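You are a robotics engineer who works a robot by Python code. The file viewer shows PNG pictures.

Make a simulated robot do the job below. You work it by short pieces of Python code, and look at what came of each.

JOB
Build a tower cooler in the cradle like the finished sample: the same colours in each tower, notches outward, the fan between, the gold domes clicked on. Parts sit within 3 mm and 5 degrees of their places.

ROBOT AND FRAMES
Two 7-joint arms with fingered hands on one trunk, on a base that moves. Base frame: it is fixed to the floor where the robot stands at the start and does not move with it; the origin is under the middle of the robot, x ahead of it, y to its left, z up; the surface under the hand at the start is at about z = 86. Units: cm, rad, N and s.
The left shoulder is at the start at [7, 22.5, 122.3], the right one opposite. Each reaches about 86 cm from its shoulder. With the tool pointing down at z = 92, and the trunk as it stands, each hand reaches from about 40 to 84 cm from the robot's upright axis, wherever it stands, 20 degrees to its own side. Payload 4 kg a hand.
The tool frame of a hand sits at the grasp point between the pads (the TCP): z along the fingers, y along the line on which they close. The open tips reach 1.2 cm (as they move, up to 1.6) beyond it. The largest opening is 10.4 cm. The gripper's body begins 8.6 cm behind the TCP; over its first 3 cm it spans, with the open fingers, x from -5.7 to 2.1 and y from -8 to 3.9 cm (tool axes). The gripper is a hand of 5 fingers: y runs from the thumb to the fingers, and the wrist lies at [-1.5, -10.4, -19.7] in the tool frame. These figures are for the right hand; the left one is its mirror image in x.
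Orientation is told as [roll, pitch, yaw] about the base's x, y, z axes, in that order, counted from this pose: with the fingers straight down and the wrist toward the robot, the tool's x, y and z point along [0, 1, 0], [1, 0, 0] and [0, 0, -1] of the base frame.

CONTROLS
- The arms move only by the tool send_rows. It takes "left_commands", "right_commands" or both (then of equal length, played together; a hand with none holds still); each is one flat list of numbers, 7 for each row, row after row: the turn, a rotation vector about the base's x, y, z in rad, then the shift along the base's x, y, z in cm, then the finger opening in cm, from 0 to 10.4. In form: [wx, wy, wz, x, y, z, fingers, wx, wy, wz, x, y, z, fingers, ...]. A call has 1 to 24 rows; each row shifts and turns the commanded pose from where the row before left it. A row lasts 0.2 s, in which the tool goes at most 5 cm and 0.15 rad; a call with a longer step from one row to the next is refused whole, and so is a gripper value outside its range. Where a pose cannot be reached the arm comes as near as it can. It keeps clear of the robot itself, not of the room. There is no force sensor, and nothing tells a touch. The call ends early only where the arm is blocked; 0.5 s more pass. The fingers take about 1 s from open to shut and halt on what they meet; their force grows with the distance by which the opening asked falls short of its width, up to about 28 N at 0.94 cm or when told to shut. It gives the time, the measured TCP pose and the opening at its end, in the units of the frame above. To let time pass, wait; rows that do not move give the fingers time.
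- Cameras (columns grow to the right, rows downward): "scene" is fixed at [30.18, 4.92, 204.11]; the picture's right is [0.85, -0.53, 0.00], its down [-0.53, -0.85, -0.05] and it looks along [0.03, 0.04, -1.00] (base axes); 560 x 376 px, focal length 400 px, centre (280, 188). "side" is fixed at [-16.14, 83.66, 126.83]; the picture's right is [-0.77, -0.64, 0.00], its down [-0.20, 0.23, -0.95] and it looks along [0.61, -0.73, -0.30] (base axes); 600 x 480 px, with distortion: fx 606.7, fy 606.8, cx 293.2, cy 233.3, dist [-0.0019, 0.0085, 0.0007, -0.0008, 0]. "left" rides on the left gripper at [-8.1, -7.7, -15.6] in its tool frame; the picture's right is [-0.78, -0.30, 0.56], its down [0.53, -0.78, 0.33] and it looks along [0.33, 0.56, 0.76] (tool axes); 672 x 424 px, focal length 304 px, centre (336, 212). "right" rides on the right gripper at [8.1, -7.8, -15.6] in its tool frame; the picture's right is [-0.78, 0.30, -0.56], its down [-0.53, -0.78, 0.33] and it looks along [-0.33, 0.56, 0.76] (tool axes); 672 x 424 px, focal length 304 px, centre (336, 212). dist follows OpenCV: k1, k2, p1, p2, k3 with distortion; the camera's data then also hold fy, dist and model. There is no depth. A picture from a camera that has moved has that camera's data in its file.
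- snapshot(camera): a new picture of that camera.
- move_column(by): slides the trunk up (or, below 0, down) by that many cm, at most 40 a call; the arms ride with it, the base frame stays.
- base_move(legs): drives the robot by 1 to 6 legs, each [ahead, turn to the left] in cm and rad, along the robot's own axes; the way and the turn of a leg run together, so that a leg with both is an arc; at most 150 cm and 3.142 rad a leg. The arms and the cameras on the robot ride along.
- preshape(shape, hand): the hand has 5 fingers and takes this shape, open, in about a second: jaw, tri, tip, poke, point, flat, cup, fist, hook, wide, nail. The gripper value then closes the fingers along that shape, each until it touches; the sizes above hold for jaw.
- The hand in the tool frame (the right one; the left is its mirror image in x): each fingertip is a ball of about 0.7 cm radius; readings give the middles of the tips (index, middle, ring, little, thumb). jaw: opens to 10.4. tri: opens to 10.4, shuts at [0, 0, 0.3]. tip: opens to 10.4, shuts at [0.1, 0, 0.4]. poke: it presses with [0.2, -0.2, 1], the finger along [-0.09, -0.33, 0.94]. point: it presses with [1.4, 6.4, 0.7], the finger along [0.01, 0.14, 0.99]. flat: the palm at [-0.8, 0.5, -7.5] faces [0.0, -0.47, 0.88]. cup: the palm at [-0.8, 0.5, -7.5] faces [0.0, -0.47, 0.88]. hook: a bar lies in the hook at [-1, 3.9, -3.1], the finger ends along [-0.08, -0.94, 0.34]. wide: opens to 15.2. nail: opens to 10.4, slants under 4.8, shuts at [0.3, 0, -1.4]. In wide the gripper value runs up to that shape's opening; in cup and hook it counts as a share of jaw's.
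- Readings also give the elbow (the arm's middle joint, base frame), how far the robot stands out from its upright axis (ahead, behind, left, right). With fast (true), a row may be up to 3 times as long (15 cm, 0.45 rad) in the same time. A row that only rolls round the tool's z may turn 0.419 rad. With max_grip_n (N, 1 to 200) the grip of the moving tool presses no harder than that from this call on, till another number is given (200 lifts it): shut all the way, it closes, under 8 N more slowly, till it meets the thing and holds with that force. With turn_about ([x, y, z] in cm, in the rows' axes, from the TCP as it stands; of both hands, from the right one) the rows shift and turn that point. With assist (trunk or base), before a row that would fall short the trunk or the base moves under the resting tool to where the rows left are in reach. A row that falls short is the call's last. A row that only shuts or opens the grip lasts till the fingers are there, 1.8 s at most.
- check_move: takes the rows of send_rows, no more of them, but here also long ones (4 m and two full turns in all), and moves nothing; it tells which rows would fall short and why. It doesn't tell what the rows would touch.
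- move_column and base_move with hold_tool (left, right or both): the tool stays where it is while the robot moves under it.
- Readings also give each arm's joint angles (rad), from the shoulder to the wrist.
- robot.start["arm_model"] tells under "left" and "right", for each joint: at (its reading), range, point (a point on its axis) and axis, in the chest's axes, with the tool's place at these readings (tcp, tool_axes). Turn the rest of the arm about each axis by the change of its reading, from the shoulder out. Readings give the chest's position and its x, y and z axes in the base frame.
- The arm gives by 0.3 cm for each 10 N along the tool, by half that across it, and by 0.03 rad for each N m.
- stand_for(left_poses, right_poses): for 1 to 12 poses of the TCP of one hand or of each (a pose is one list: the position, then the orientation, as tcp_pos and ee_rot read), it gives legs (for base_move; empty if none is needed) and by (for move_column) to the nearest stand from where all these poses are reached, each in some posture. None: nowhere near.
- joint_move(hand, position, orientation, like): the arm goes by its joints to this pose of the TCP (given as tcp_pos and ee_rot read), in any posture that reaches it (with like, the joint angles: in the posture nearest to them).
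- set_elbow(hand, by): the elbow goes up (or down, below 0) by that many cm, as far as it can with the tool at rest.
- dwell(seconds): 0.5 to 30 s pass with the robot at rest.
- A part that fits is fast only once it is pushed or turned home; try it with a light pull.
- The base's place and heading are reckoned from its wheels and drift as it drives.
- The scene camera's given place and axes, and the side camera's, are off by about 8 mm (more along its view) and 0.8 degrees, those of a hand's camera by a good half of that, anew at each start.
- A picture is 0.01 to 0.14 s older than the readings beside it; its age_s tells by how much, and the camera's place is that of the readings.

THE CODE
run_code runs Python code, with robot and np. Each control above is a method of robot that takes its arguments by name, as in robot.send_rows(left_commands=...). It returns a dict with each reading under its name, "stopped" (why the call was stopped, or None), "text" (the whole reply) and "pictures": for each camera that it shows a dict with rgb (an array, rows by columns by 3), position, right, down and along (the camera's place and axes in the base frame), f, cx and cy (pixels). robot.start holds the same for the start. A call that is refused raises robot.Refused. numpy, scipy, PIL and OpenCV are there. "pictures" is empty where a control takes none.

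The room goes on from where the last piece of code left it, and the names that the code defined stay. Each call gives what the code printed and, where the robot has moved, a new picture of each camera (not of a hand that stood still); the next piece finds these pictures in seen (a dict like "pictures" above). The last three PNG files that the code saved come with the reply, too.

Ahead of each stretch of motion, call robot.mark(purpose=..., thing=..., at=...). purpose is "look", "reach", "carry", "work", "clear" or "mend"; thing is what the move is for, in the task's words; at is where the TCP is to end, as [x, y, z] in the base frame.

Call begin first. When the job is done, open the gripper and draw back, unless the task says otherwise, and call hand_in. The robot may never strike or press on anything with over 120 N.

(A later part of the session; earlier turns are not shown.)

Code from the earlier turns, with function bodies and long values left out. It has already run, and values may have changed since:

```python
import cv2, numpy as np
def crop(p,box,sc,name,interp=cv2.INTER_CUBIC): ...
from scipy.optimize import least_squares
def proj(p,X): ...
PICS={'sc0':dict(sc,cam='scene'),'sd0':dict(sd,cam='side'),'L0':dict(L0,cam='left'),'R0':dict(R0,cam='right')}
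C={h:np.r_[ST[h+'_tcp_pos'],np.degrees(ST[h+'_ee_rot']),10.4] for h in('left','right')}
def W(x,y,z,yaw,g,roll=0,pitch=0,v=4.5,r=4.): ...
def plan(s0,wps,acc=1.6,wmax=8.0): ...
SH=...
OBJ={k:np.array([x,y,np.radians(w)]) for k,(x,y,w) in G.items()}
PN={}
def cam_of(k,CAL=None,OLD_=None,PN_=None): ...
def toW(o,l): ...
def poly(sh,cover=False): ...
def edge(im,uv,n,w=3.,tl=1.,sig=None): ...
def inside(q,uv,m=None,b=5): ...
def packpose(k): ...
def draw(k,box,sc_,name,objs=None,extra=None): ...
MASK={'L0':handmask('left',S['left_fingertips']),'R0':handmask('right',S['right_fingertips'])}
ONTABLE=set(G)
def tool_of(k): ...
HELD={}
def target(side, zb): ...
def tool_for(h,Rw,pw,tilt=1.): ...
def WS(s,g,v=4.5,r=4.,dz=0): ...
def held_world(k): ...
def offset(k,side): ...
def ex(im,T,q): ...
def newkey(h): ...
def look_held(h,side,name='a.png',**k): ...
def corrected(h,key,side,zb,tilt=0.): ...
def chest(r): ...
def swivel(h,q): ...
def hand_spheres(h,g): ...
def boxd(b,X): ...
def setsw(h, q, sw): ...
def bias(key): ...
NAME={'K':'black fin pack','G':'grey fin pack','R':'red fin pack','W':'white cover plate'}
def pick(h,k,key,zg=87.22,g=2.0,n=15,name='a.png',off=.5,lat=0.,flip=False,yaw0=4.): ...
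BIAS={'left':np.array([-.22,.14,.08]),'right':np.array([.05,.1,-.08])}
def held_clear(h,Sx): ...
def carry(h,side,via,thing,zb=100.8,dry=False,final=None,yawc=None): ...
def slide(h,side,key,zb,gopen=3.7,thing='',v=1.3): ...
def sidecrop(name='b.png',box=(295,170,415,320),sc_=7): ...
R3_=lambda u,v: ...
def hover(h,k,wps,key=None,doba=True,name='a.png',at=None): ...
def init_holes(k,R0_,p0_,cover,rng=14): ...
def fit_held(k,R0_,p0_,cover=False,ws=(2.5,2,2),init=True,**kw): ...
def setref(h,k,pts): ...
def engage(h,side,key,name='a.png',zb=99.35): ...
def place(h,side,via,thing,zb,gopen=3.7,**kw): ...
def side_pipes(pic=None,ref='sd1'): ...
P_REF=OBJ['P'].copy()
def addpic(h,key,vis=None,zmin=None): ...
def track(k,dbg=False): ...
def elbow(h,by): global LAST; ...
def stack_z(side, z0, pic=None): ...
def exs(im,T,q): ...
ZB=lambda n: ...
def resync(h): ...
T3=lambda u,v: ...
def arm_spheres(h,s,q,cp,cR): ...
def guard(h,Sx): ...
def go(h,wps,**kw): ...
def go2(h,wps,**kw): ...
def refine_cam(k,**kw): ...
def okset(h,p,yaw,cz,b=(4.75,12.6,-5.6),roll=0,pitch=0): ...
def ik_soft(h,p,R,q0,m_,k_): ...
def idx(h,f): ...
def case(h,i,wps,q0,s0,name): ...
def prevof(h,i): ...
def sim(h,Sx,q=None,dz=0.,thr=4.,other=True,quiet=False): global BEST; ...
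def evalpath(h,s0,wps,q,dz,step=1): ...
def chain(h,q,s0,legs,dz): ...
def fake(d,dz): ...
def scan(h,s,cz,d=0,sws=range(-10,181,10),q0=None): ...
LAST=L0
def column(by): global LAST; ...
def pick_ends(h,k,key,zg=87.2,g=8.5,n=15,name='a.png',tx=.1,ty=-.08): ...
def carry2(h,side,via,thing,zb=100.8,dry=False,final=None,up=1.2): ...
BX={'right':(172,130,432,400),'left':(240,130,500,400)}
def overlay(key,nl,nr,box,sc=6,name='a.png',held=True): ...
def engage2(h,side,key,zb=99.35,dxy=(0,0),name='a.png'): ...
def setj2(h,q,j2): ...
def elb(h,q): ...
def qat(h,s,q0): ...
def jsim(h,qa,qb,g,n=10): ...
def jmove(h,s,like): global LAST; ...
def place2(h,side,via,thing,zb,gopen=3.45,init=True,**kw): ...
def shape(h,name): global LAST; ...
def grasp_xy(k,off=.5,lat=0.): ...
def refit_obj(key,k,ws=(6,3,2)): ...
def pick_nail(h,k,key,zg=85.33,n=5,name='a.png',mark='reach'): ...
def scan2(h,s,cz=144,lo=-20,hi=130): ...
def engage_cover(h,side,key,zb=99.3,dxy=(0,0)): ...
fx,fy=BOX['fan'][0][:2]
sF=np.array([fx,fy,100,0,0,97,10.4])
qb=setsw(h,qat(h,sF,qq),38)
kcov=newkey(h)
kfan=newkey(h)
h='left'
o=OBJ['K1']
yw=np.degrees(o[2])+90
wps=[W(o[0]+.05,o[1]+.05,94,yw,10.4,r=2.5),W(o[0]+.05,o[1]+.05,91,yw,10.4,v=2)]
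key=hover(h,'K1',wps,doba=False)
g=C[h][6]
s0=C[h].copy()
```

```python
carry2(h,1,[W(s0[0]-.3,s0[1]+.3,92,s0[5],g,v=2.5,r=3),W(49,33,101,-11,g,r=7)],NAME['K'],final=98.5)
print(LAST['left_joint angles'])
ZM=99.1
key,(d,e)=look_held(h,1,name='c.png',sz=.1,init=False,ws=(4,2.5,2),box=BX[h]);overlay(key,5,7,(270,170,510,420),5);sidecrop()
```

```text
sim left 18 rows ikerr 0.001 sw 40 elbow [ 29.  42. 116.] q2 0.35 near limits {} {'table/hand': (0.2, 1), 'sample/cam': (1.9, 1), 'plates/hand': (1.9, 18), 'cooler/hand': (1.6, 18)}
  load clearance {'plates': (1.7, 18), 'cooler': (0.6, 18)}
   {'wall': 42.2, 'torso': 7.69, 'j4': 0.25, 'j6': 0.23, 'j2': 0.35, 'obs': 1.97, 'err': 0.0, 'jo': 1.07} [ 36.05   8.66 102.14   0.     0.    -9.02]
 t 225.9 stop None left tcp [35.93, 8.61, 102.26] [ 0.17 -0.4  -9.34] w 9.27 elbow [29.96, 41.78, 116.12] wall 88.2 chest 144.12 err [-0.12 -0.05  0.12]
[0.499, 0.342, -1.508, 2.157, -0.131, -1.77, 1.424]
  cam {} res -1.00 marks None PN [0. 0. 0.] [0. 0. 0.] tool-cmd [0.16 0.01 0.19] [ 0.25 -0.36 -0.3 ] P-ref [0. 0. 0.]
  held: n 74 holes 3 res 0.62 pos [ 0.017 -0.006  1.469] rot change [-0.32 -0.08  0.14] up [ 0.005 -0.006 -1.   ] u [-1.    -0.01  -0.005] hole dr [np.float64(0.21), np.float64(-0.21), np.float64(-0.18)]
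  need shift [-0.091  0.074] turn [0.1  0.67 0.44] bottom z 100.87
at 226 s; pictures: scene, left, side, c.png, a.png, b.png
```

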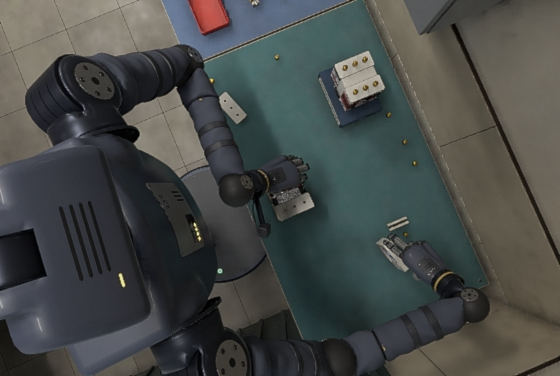

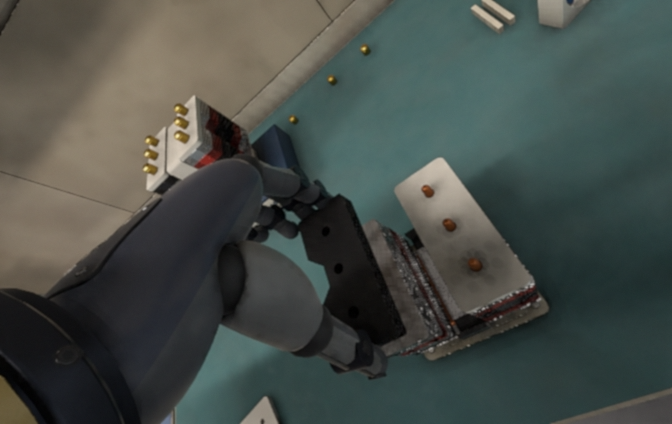

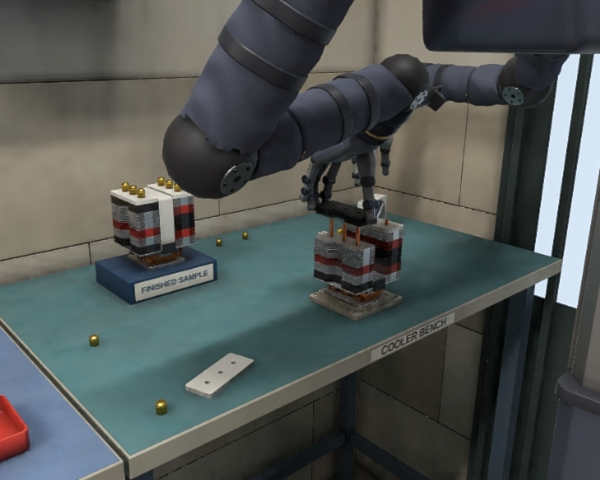

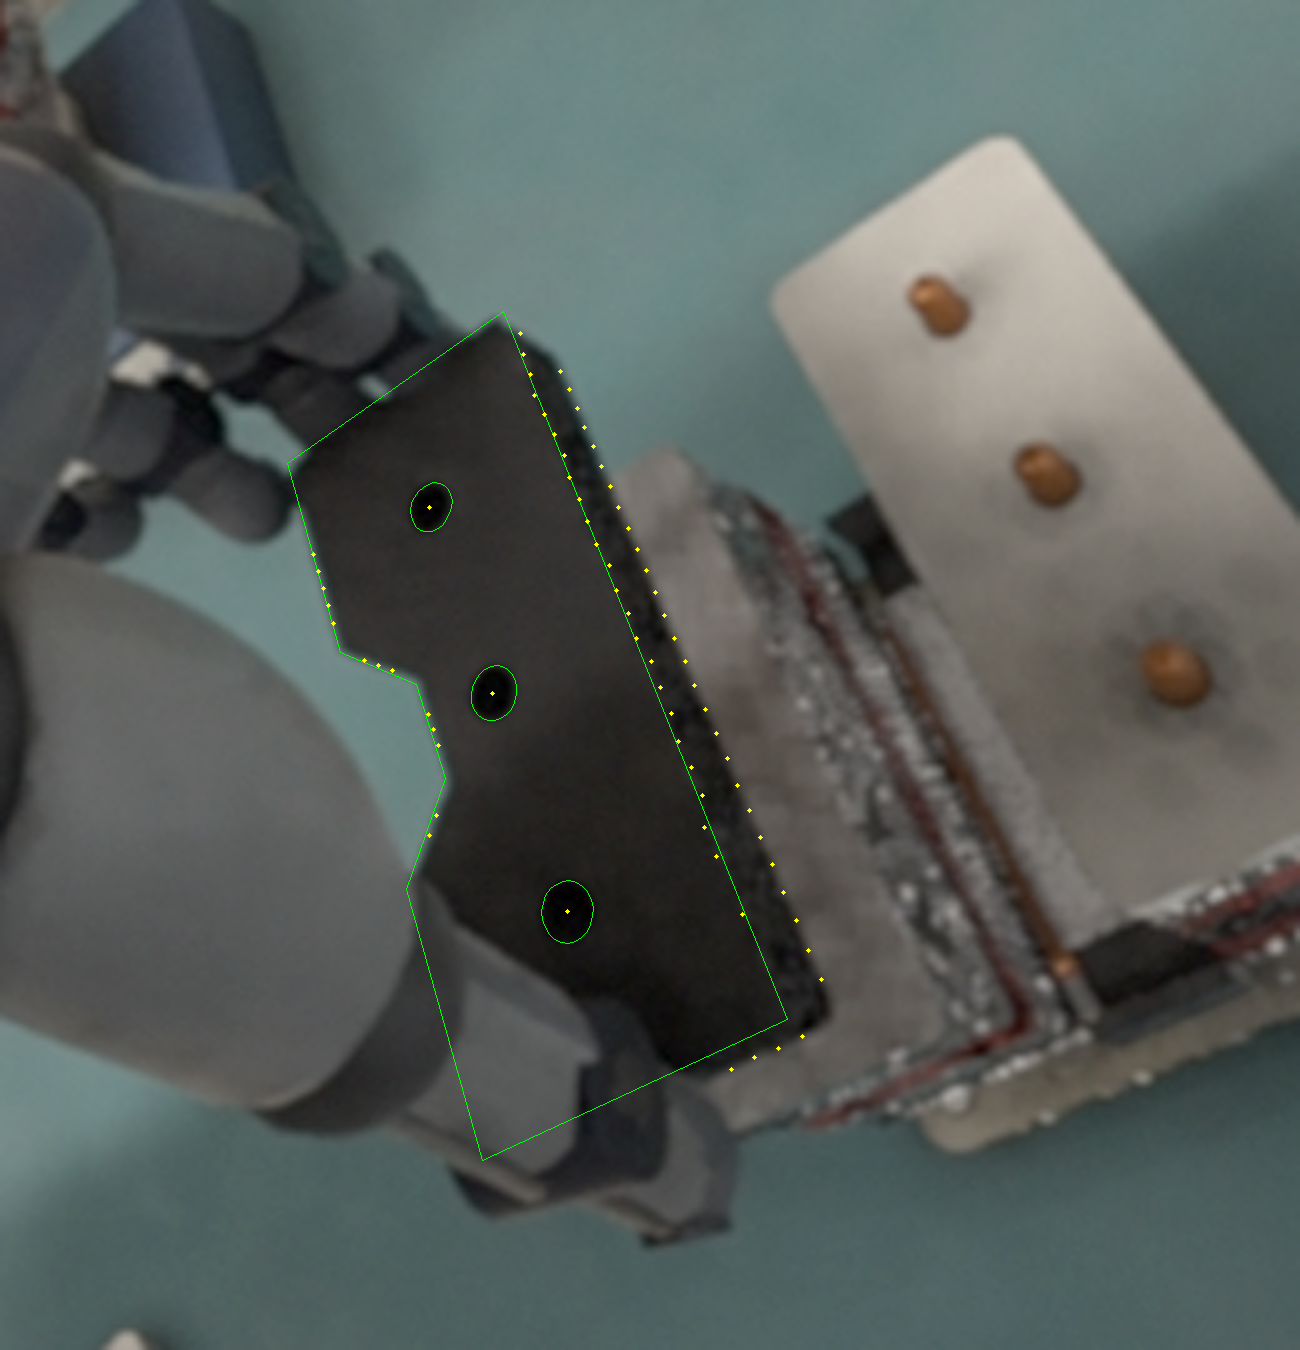

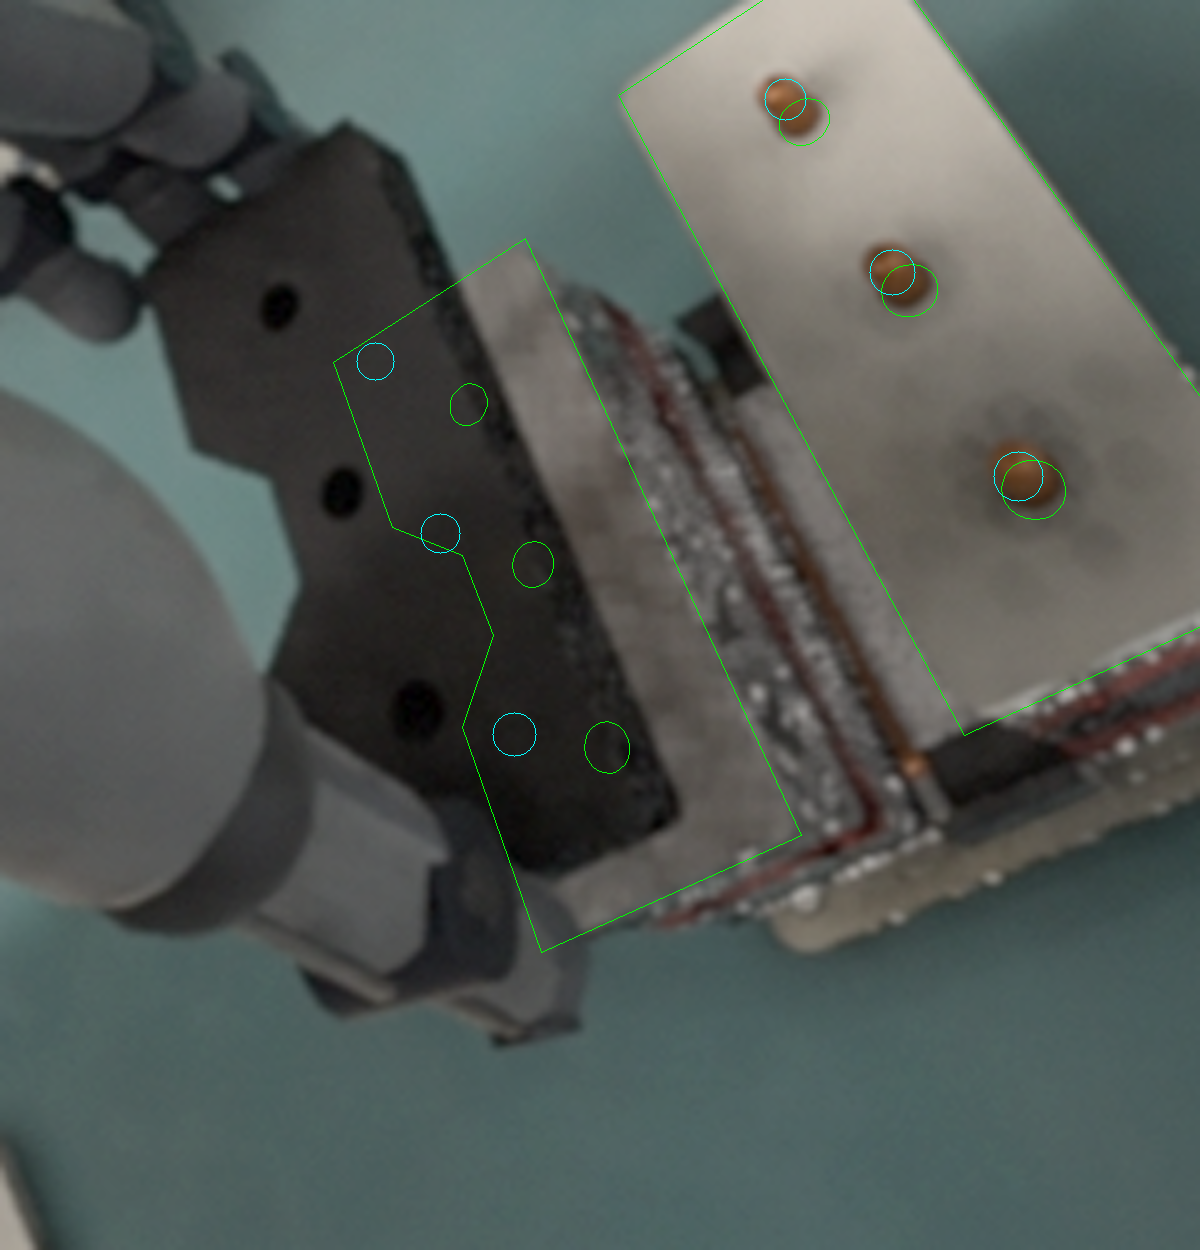

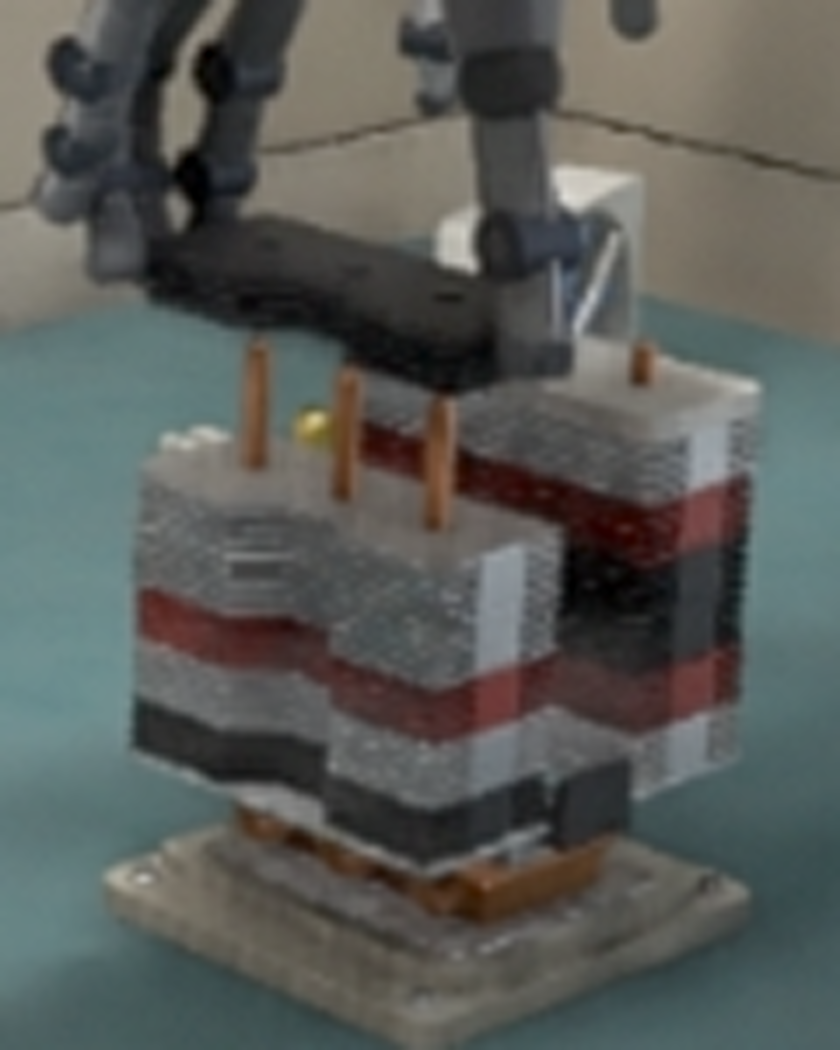

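```python
COVERS={-1};FREE={(-1,-1),(-1,0),(-1,1)};ZC=99.03;ZT=100.08;PR=.29
def pipe_xy(sd,i): return toW(OBJ['P'],[sd*SH['row'],i*SH['pitch'],0])[0][:2]
def hull_centroid(q,xy,z0,z1,r):
    a=np.linspace(0,2*np.pi,24,endpoint=False);P_=[np.c_[xy[0]+r*np.cos(a),xy[1]+r*np.sin(a),np.full(24,z0)]]
    for el in(0,.5,.9,1.25): P_.append(np.c_[xy[0]+r*np.cos(el)*np.cos(a),xy[1]+r*np.cos(el)*np.sin(a),np.full(24,z1-r+r*np.sin(el))])
    hull=cv2.convexHull(proj(q,np.concatenate(P_)).astype(np.float32));M=cv2.moments(hull);return np.array([M['m10'],M['m01']])/M['m00'],M['m00'],hull[:,0]
def stub_obs(key,q,dbg=False):
    im=q['rgb'].astype(float);cu=(im[...,0]-im[...,2]);cu=cu/(im.sum(2)+40);out=[]
    for sd,i in sorted(FREE):
        xy=pipe_xy(sd,i);c,A,hl=hull_centroid(q,xy,ZC,ZT,PR)
        if not all(inside(q,u,MASK.get(key),4) for u in hl[::3]): continue
        m=np.zeros(im.shape[:2],np.uint8);cv2.fillConvexPoly(m,np.round(hl-.5).astype(np.int32),1);m1=cv2.dilate(m,np.ones((9,9),np.uint8))>0
        hi=np.percentile(cu[m>0],70);lo=np.median(cu[m1&(m==0)]);w=(cu>lo+(hi-lo)*.33)&m1
        w=cv2.morphologyEx(w.astype(np.uint8),cv2.MORPH_CLOSE,np.ones((3,3),np.uint8));yy,xx=np.nonzero(w)
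        if hi-lo<.06 or not .7<len(xx)/A<1.45: 
            if dbg: print('skip',sd,i,round(hi-lo,3),round(len(xx)/A,2))
            continue
        u=np.array([xx.mean()+.5,yy.mean()+.5]);X=np.r_[xy,(ZC+ZT)/2-.1];uv=proj(q,X)[0]+u-c
        if dbg: print(sd,i,(u-c).round(2),round(len(xx)/A,2))
        out+=[(X,uv,np.array(n),.25) for n in([1.,0],[0,1.])]
    return out
def cover_obs(key,q,w,hide=None):
    im=q['rgb'].astype(float);out=[];P_=poly(SH,True)
    for sd in COVERS:
        Rt,pt=target(sd,ZC)
        for i in range(4):
            A,B=P_[i],P_[(i+1)%4];L=np.linalg.norm(B-A);nrm=np.array([B[1]-A[1],A[0]-B[0]])/L
            if (Rt.T@(q['position']-pt))[:2]@nrm-A@nrm>0: continue
            for t in np.linspace(.6/L,1-.6/L,int(L/.6)):
                X=pt+Rt@np.r_[A+(B-A)*t,0];uv=proj(q,X)[0]
                if not inside(q,uv,MASK.get(key)) or (hide is not None and hide[int(uv[1]),int(uv[0])]): continue
                tt=proj(q,X+Rt@np.r_[(B-A)/L*.1,0])[0]-uv;n=np.array([tt[1],-tt[0]]);n/=np.linalg.norm(n);n*=np.sign(n@(proj(q,X+Rt@np.r_[nrm*.1,0])[0]-uv))
                o=edge(im,uv,n,w,2.)
                if o and o[1]>8: out.append((X,uv+o[0]*n,n,1.))
    return out
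def refine_top(key,ws=(4,2.5),hide=None,dbg=False,sp=.12,sr=.0015,extra=()):
    PN[key]=PN.get(key,np.zeros(6))
    for w in ws:
        q=cam_of(key);a=stub_obs(key,q,dbg and w==ws[-1]);r=a+cover_obs(key,q,w,hide)+list(extra)
        if not r: print('  no marks');break
        X,uv,n,sg=[np.array(c) for c in zip(*r)];rr=lambda d:((proj(cam_of(key,PN_={key:d}),X)-uv)*n).sum(1)/sg
        PN[key]=least_squares(lambda d:np.r_[rr(d),d[:3]/sr,d[3:]/sp],PN[key],loss='soft_l1',f_scale=1.5).x
    RT,pT=tool_of(key)
    if r: print('  top: stubs',len(a)//2,'edges',len(r)-len(a),'res',(rr(PN[key])*sg)[:len(a)].round(1),'%.2f'%np.median(np.abs(rr(PN[key])*sg)),'PN',np.degrees(PN[key][:3]).round(2),PN[key][3:].round(2),'tool-cmd',(pT-PICS[key]['cmd'][:3]).round(2))
    return RT,pT
P_REF0=P_REF.copy();OBJ['P']=P_REF+[-.03,.02,.004]
for k_ in(kcov,key): PN[k_]=np.zeros(6);refine_top(k_,dbg=True)
offset(key,1);overlay(key,5,7,(270,150,540,400),5)
```

```text
-1 -1 [-0.02 -0.14] 1.05
-1 0 [-0.28  0.06] 0.98
-1 1 [-0.28  0.02] 0.96
  top: stubs 3 edges 21 res [ 0.   0.1  0.3 -0.1  0.3 -0. ] 0.33 PN [-0.01 -0.01 -0.03] [ 0.09  0.11 -0.05] tool-cmd [ 0.07  0.07 -0.26]
-1 -1 [-0.02  0.28] 0.87
-1 0 [ 0.15 -0.01] 0.96
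-1 1 [ 0.14 -0.32] 1.16
  top: stubs 3 edges 38 res [ 0.  -0.3 -0.2  0.  -0.2  0.3] 0.30 PN [-0.    0.02 -0.09] [-0.08  0.05 -0.07] tool-cmd [0.09 0.04 0.12]
  need shift [-0.062  0.063] turn [0.1  0.65 0.76] bottom z 100.79
at 226 s; pictures: a.png
```

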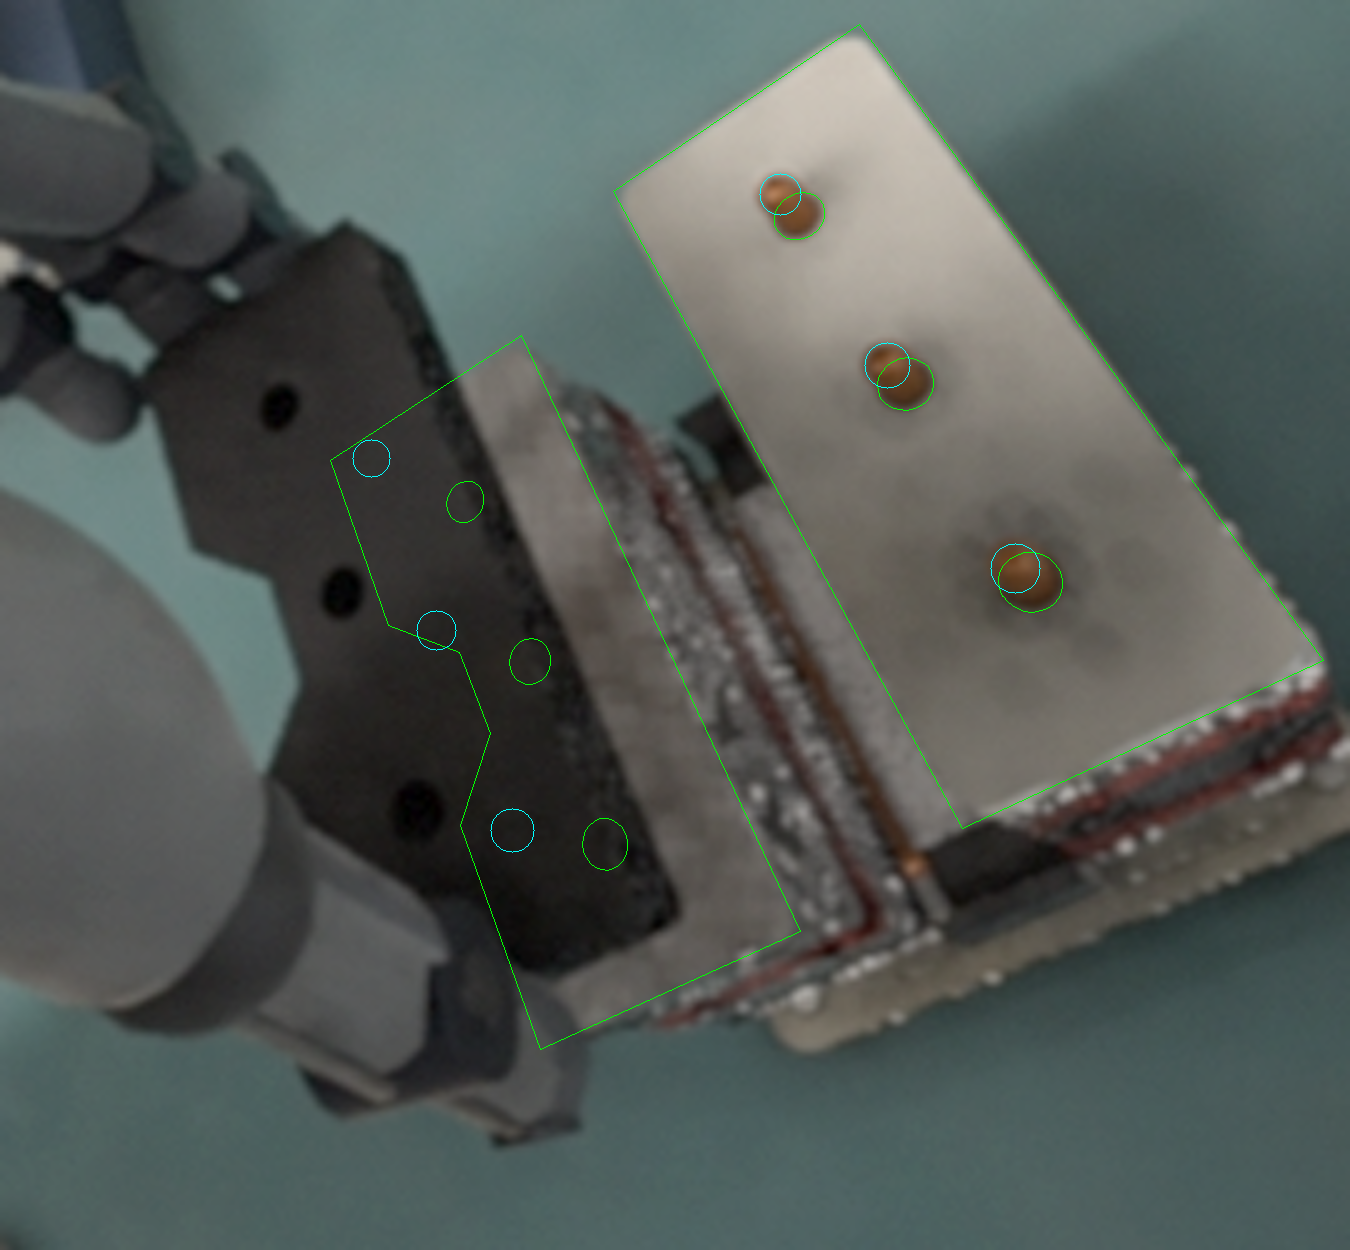

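```python
P_NOW=OBJ['P'].copy()
def look_held(h,side,name='a.png',**k):
    key=newkey(h);addpic(h,key);OBJ['P']=P_NOW.copy();refine_top(key);fit_held(key,*HELD[h],name=name,**k);return key,offset(key,side)
key,ok=engage2(h,1,key)
if ok: slide(h,1,key,ZB(6)-.03,gopen=10.4,thing=NAME['K'])
sidecrop()
```

```text
t 227.1 stop None left tcp [36.01, 8.93, 100.76] [ 0.29 -0.4  -8.37] w 9.26 elbow [29.24, 42.16, 116.04] wall 88.5 chest 144.12 err [0.02 0.21 0.06]
  top: stubs 3 edges 38 res [-0.  -0.2  0.  -0.  -0.3  0.3] 0.31 PN [ 0.    0.01 -0.11] [-0.    0.04 -0.06] tool-cmd [0.17 0.16 0.18]
  held: n 76 holes 3 res 0.60 pos [-0.022  0.01   1.484] rot change [-0.59 -0.97  0.02] up [ 0.022 -0.017 -1.   ] u [-1.    -0.01  -0.022] hole dr [np.float64(0.1), np.float64(-0.27), np.float64(-0.22)]
  need shift [-0.091 -0.084] turn [1.08 1.08 0.11] bottom z 99.40
  engaged True
 t 228.3 stop None left tcp [36.05, 8.91, 98.69] [ 0.29 -0.4  -8.42] w 9.26 elbow [28.68, 42.9, 115.76] wall 89.1 chest 144.05 err [0.06 0.19 0.19]
 t 233.4 stop None left tcp [36.14, 8.84, 98.66] [ 0.29 -0.4  -8.37] w 9.81 elbow [28.68, 42.9, 115.76] wall 89.1 chest 144.05 err [0.15 0.12 0.16]
  tips [[-0.74, 5.7, 0.25], [1.15, 5.93, 0.38], [2.79, 6.0, 0.07], [4.24, 5.67, -1.89], [-0.02, -5.89, 0.21]]
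at 234 s; pictures: scene, left, side, a.png, b.png
```

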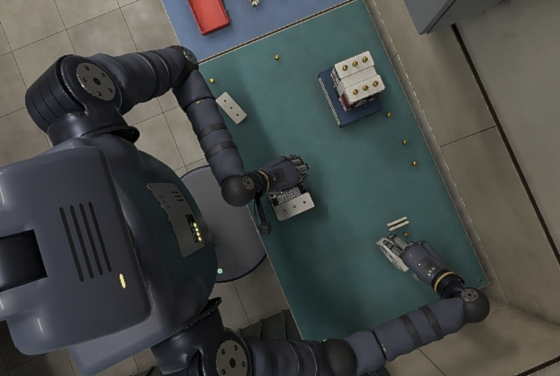

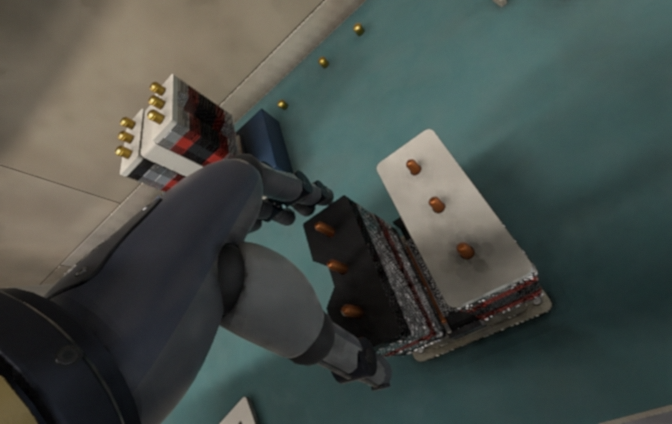

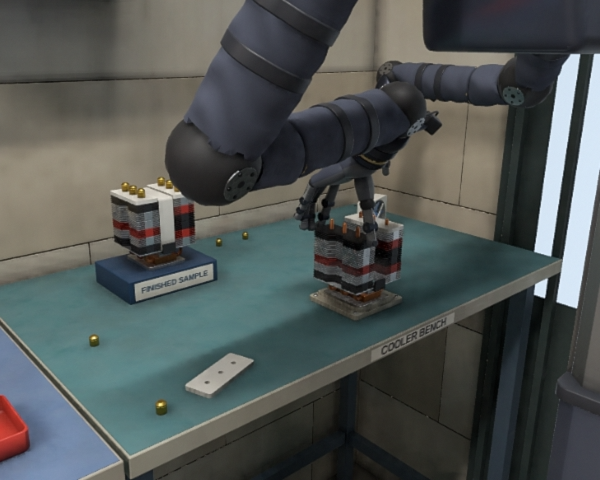

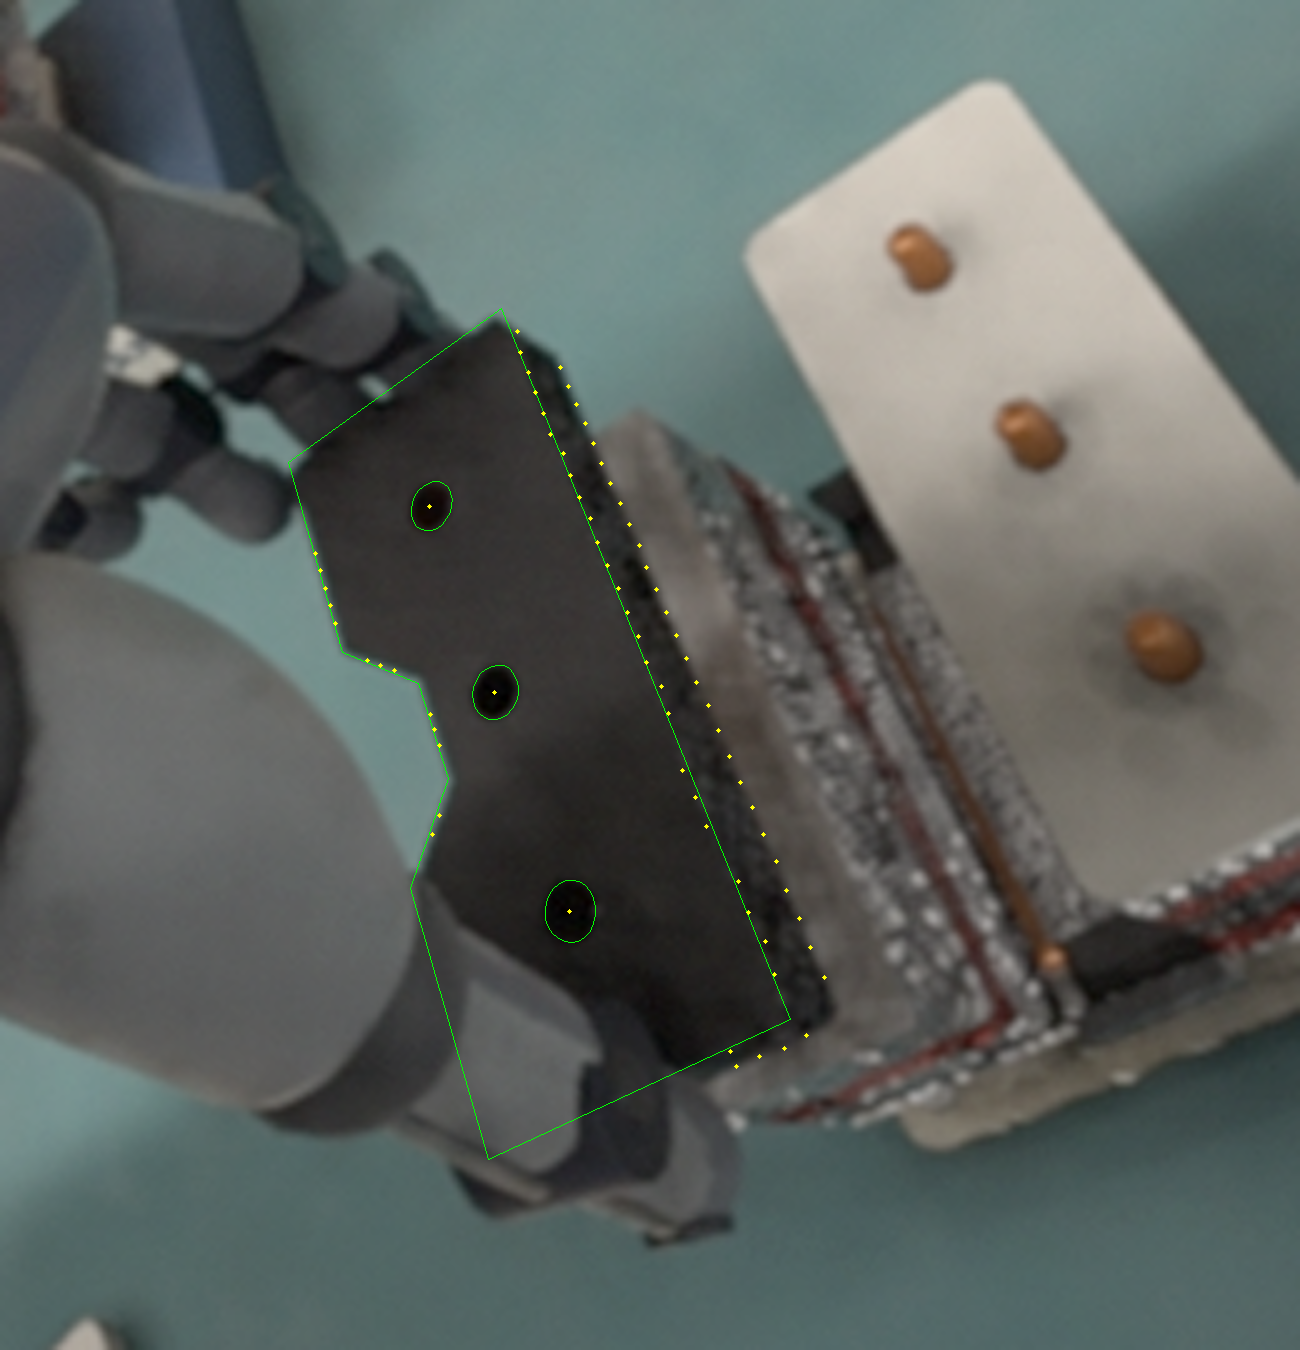

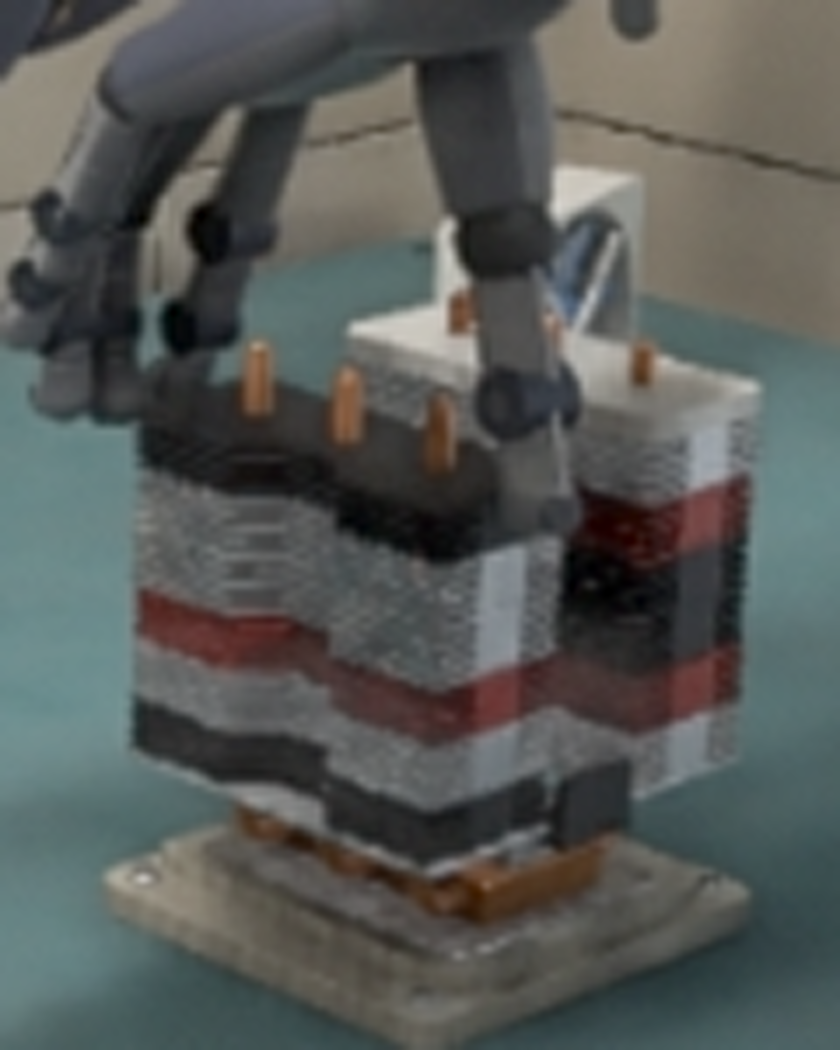

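```python
s0=C[h].copy();o=OBJ['W1'];yw=np.degrees(o[2])-90;q=np.array(LAST['left_joint angles'])
wps=[W(s0[0],s0[1],102.3,s0[5],10.4,v=3,r=2),W(37,22,101,-40,10.4),W(o[0],o[1],93,yw,10.4,r=2.5),W(o[0],o[1],90.3,yw,10.4,v=2)]
sim(h,plan(s0,wps))
chain(h,q,s0,[('W1',wps),('down',[W(o[0],o[1],86.8,yw,9)]),('carry',[W(o[0],o[1],88.5,yw,9),W(37,24,90,-50,9),W(37,17,102,-20,9),W(36.1,8.8,103,-9.6,9),W(36.1,8.8,99.6,-9.6,9)])],0)
robot.mark(purpose='reach',thing=NAME['W'],at=[float(o[0]),float(o[1]),86.8])
go(h,wps);shape(h,'tri')
key=newkey(h);addpic(h,key);refine_cam(key);draw(key,(220,100,560,420),4,'a.png',objs=['W1']);print(bias(key))
```

```text
sim left 14 rows ikerr 0.001 sw 143 elbow [ 31.  62. 137.] q2 1.11 near limits {3: 0.08, 4: 0.17} {'cooler/hand': (1.4, 1), 'plates/hand': (0.1, 1), 'table/hand': (3.2, 14)}
   W1 14 {'wall': 42.14, 'torso': 7.72, 'j4': 0.17, 'j6': 0.26, 'j2': 0.35, 'obs': 11.6, 'err': 0.0, 'jo': 0.07} sw 143
   down 3 {'wall': 73.85, 'torso': 25.4, 'j4': 0.71, 'j6': 1.88, 'j2': 1.06, 'obs': 12.7, 'err': 0.0, 'jo': 0.15} sw 143
   carry 14 {'wall': 42.44, 'torso': 5.16, 'j4': 0.21, 'j6': 0.4, 'j2': 0.24, 'obs': 11.81, 'err': 0.0, 'jo': 0.23} sw 10
 t 237.7 stop None left tcp [35.29, 36.72, 90.56] [  0.23  -0.29 -80.33] w 9.81 elbow [30.93, 61.74, 137.56] wall 108.1 chest 143.94 err [0.03 0.1  0.26]
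 t 238.7 stop None left tcp [35.29, 36.72, 90.59] [  0.23  -0.23 -80.33] w 9.69 elbow [30.96, 61.96, 137.3] wall 108.3 chest 143.94 err [0.03 0.1  0.29]
  tips [[-0.74, 5.99, 0.3], [0.92, 5.89, 0.35], [2.43, -0.78, -4.96], [3.69, -0.83, -5.47], [0.06, -5.95, 0.21]]
  cam {'W1': 39} res 0.41 marks None PN [ 0.01  0.01 -0.01] [-0.06 -0.01  0.03] tool-cmd [-0.01  0.28  0.36] [-0.21 -0.17  0.01] P-ref [0. 0. 0.]
(array([-0.013,  0.282,  0.364]), array([-0.209, -0.168,  0.013]))
at 239 s; pictures: scene, left, side, a.png
```

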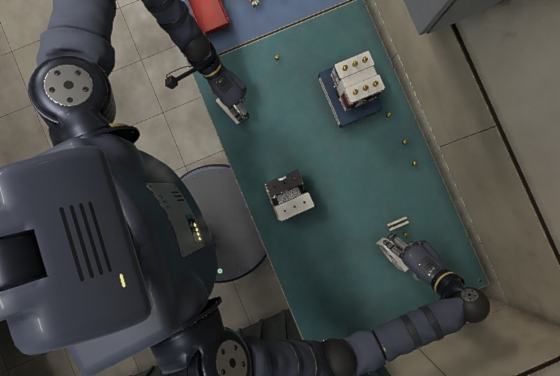

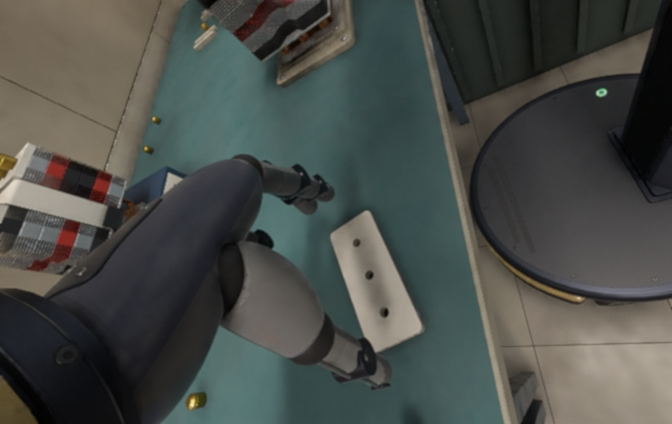

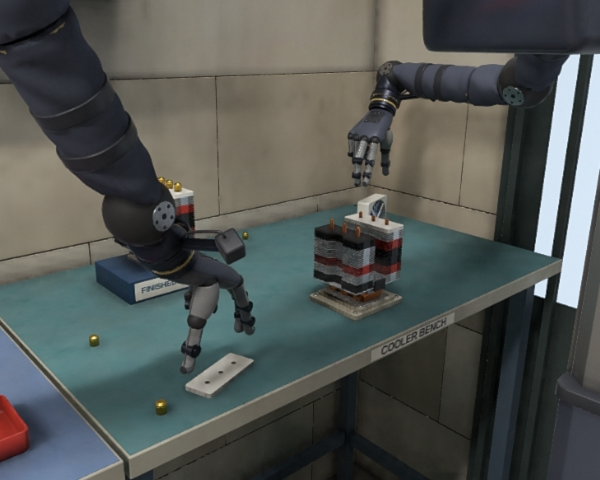

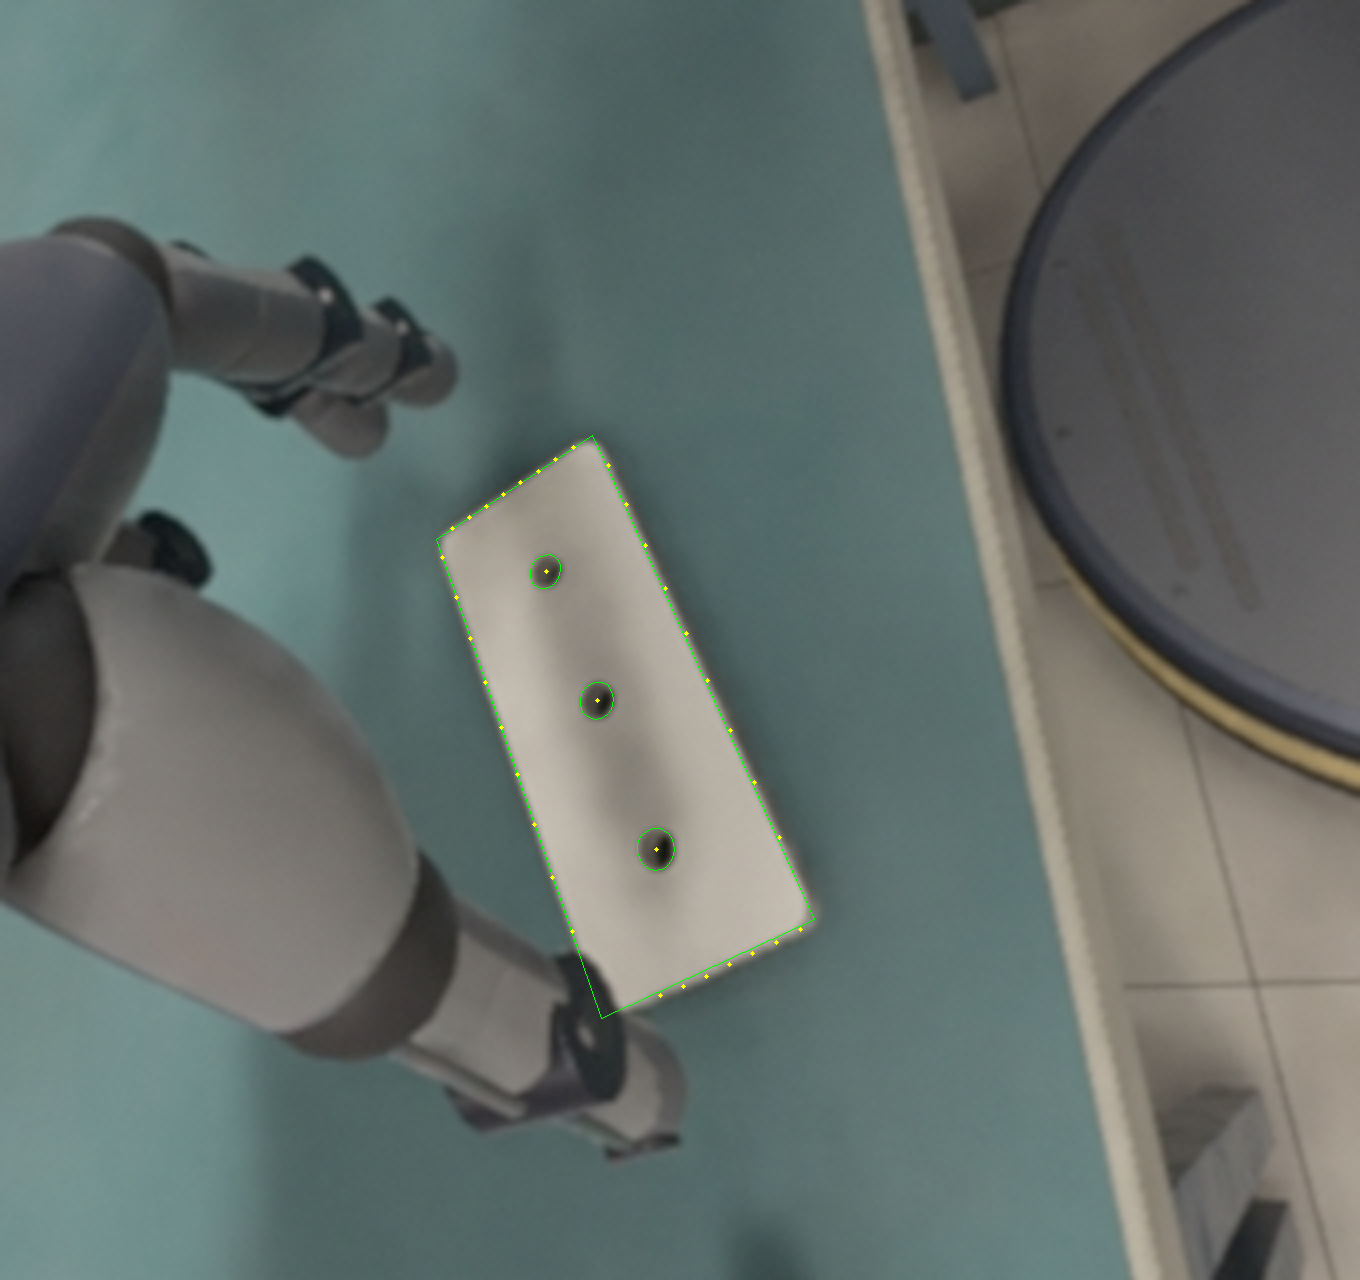

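```python
kW1=key;b,br=bias(key);o=OBJ['W1'];yw=np.degrees(o[2])-90
s=np.r_[o[:2]-b[:2],86.76-.3,0,-1.,yw-br[2]];print(s)
r=go2(h,[WS(s,10.4,v=2,dz=1.5,r=.8),WS(s,10.4,v=.7)],tail=8.0,n=15);print(r[h+'_fingertips'])
ONTABLE.discard('W1');k2=newkey(h);addpic(h,k2);RT,pT=tool_of(k2);Rw,pw=packpose('W1');print(pT,RT.T@(pw-pT))
fit_held(k2,RT.T@Rw,RT.T@(pw-pT),cover=True,sz=.1,st=1.,name='a.png',ws=(4,2.5,2),box=(252,160,442,400),init=False,sc_=6)
```

```text
[ 35.269  36.338  86.46    0.     -1.    -80.34 ]
 t 243.1 stop None left tcp [35.26, 36.41, 87.07] [  0.46  -1.38 -80.16] w 8.97 elbow [30.77, 60.83, 133.96] wall 107.2 chest 144.17 err [-0.01  0.07  0.61]
[[-0.87, 5.07, 0.38], [0.88, 5.28, 0.32], [2.48, -0.66, -5.49], [3.59, -0.79, -6.2], [-0.05, -5.69, 0.17]]
[35.366 36.217 86.979] [-0.045 -0.445  1.06 ]
  held: n 64 holes 3 res 0.15 pos [ 0.047 -0.288  1.09 ] rot change [0.17 0.55 0.38] up [-0.005  0.031 -1.   ] u [ 1.     0.007 -0.005] hole dr [np.float64(-0.22), np.float64(-0.24), np.float64(-0.22)]
at 243 s; pictures: scene, left, side, a.png
```

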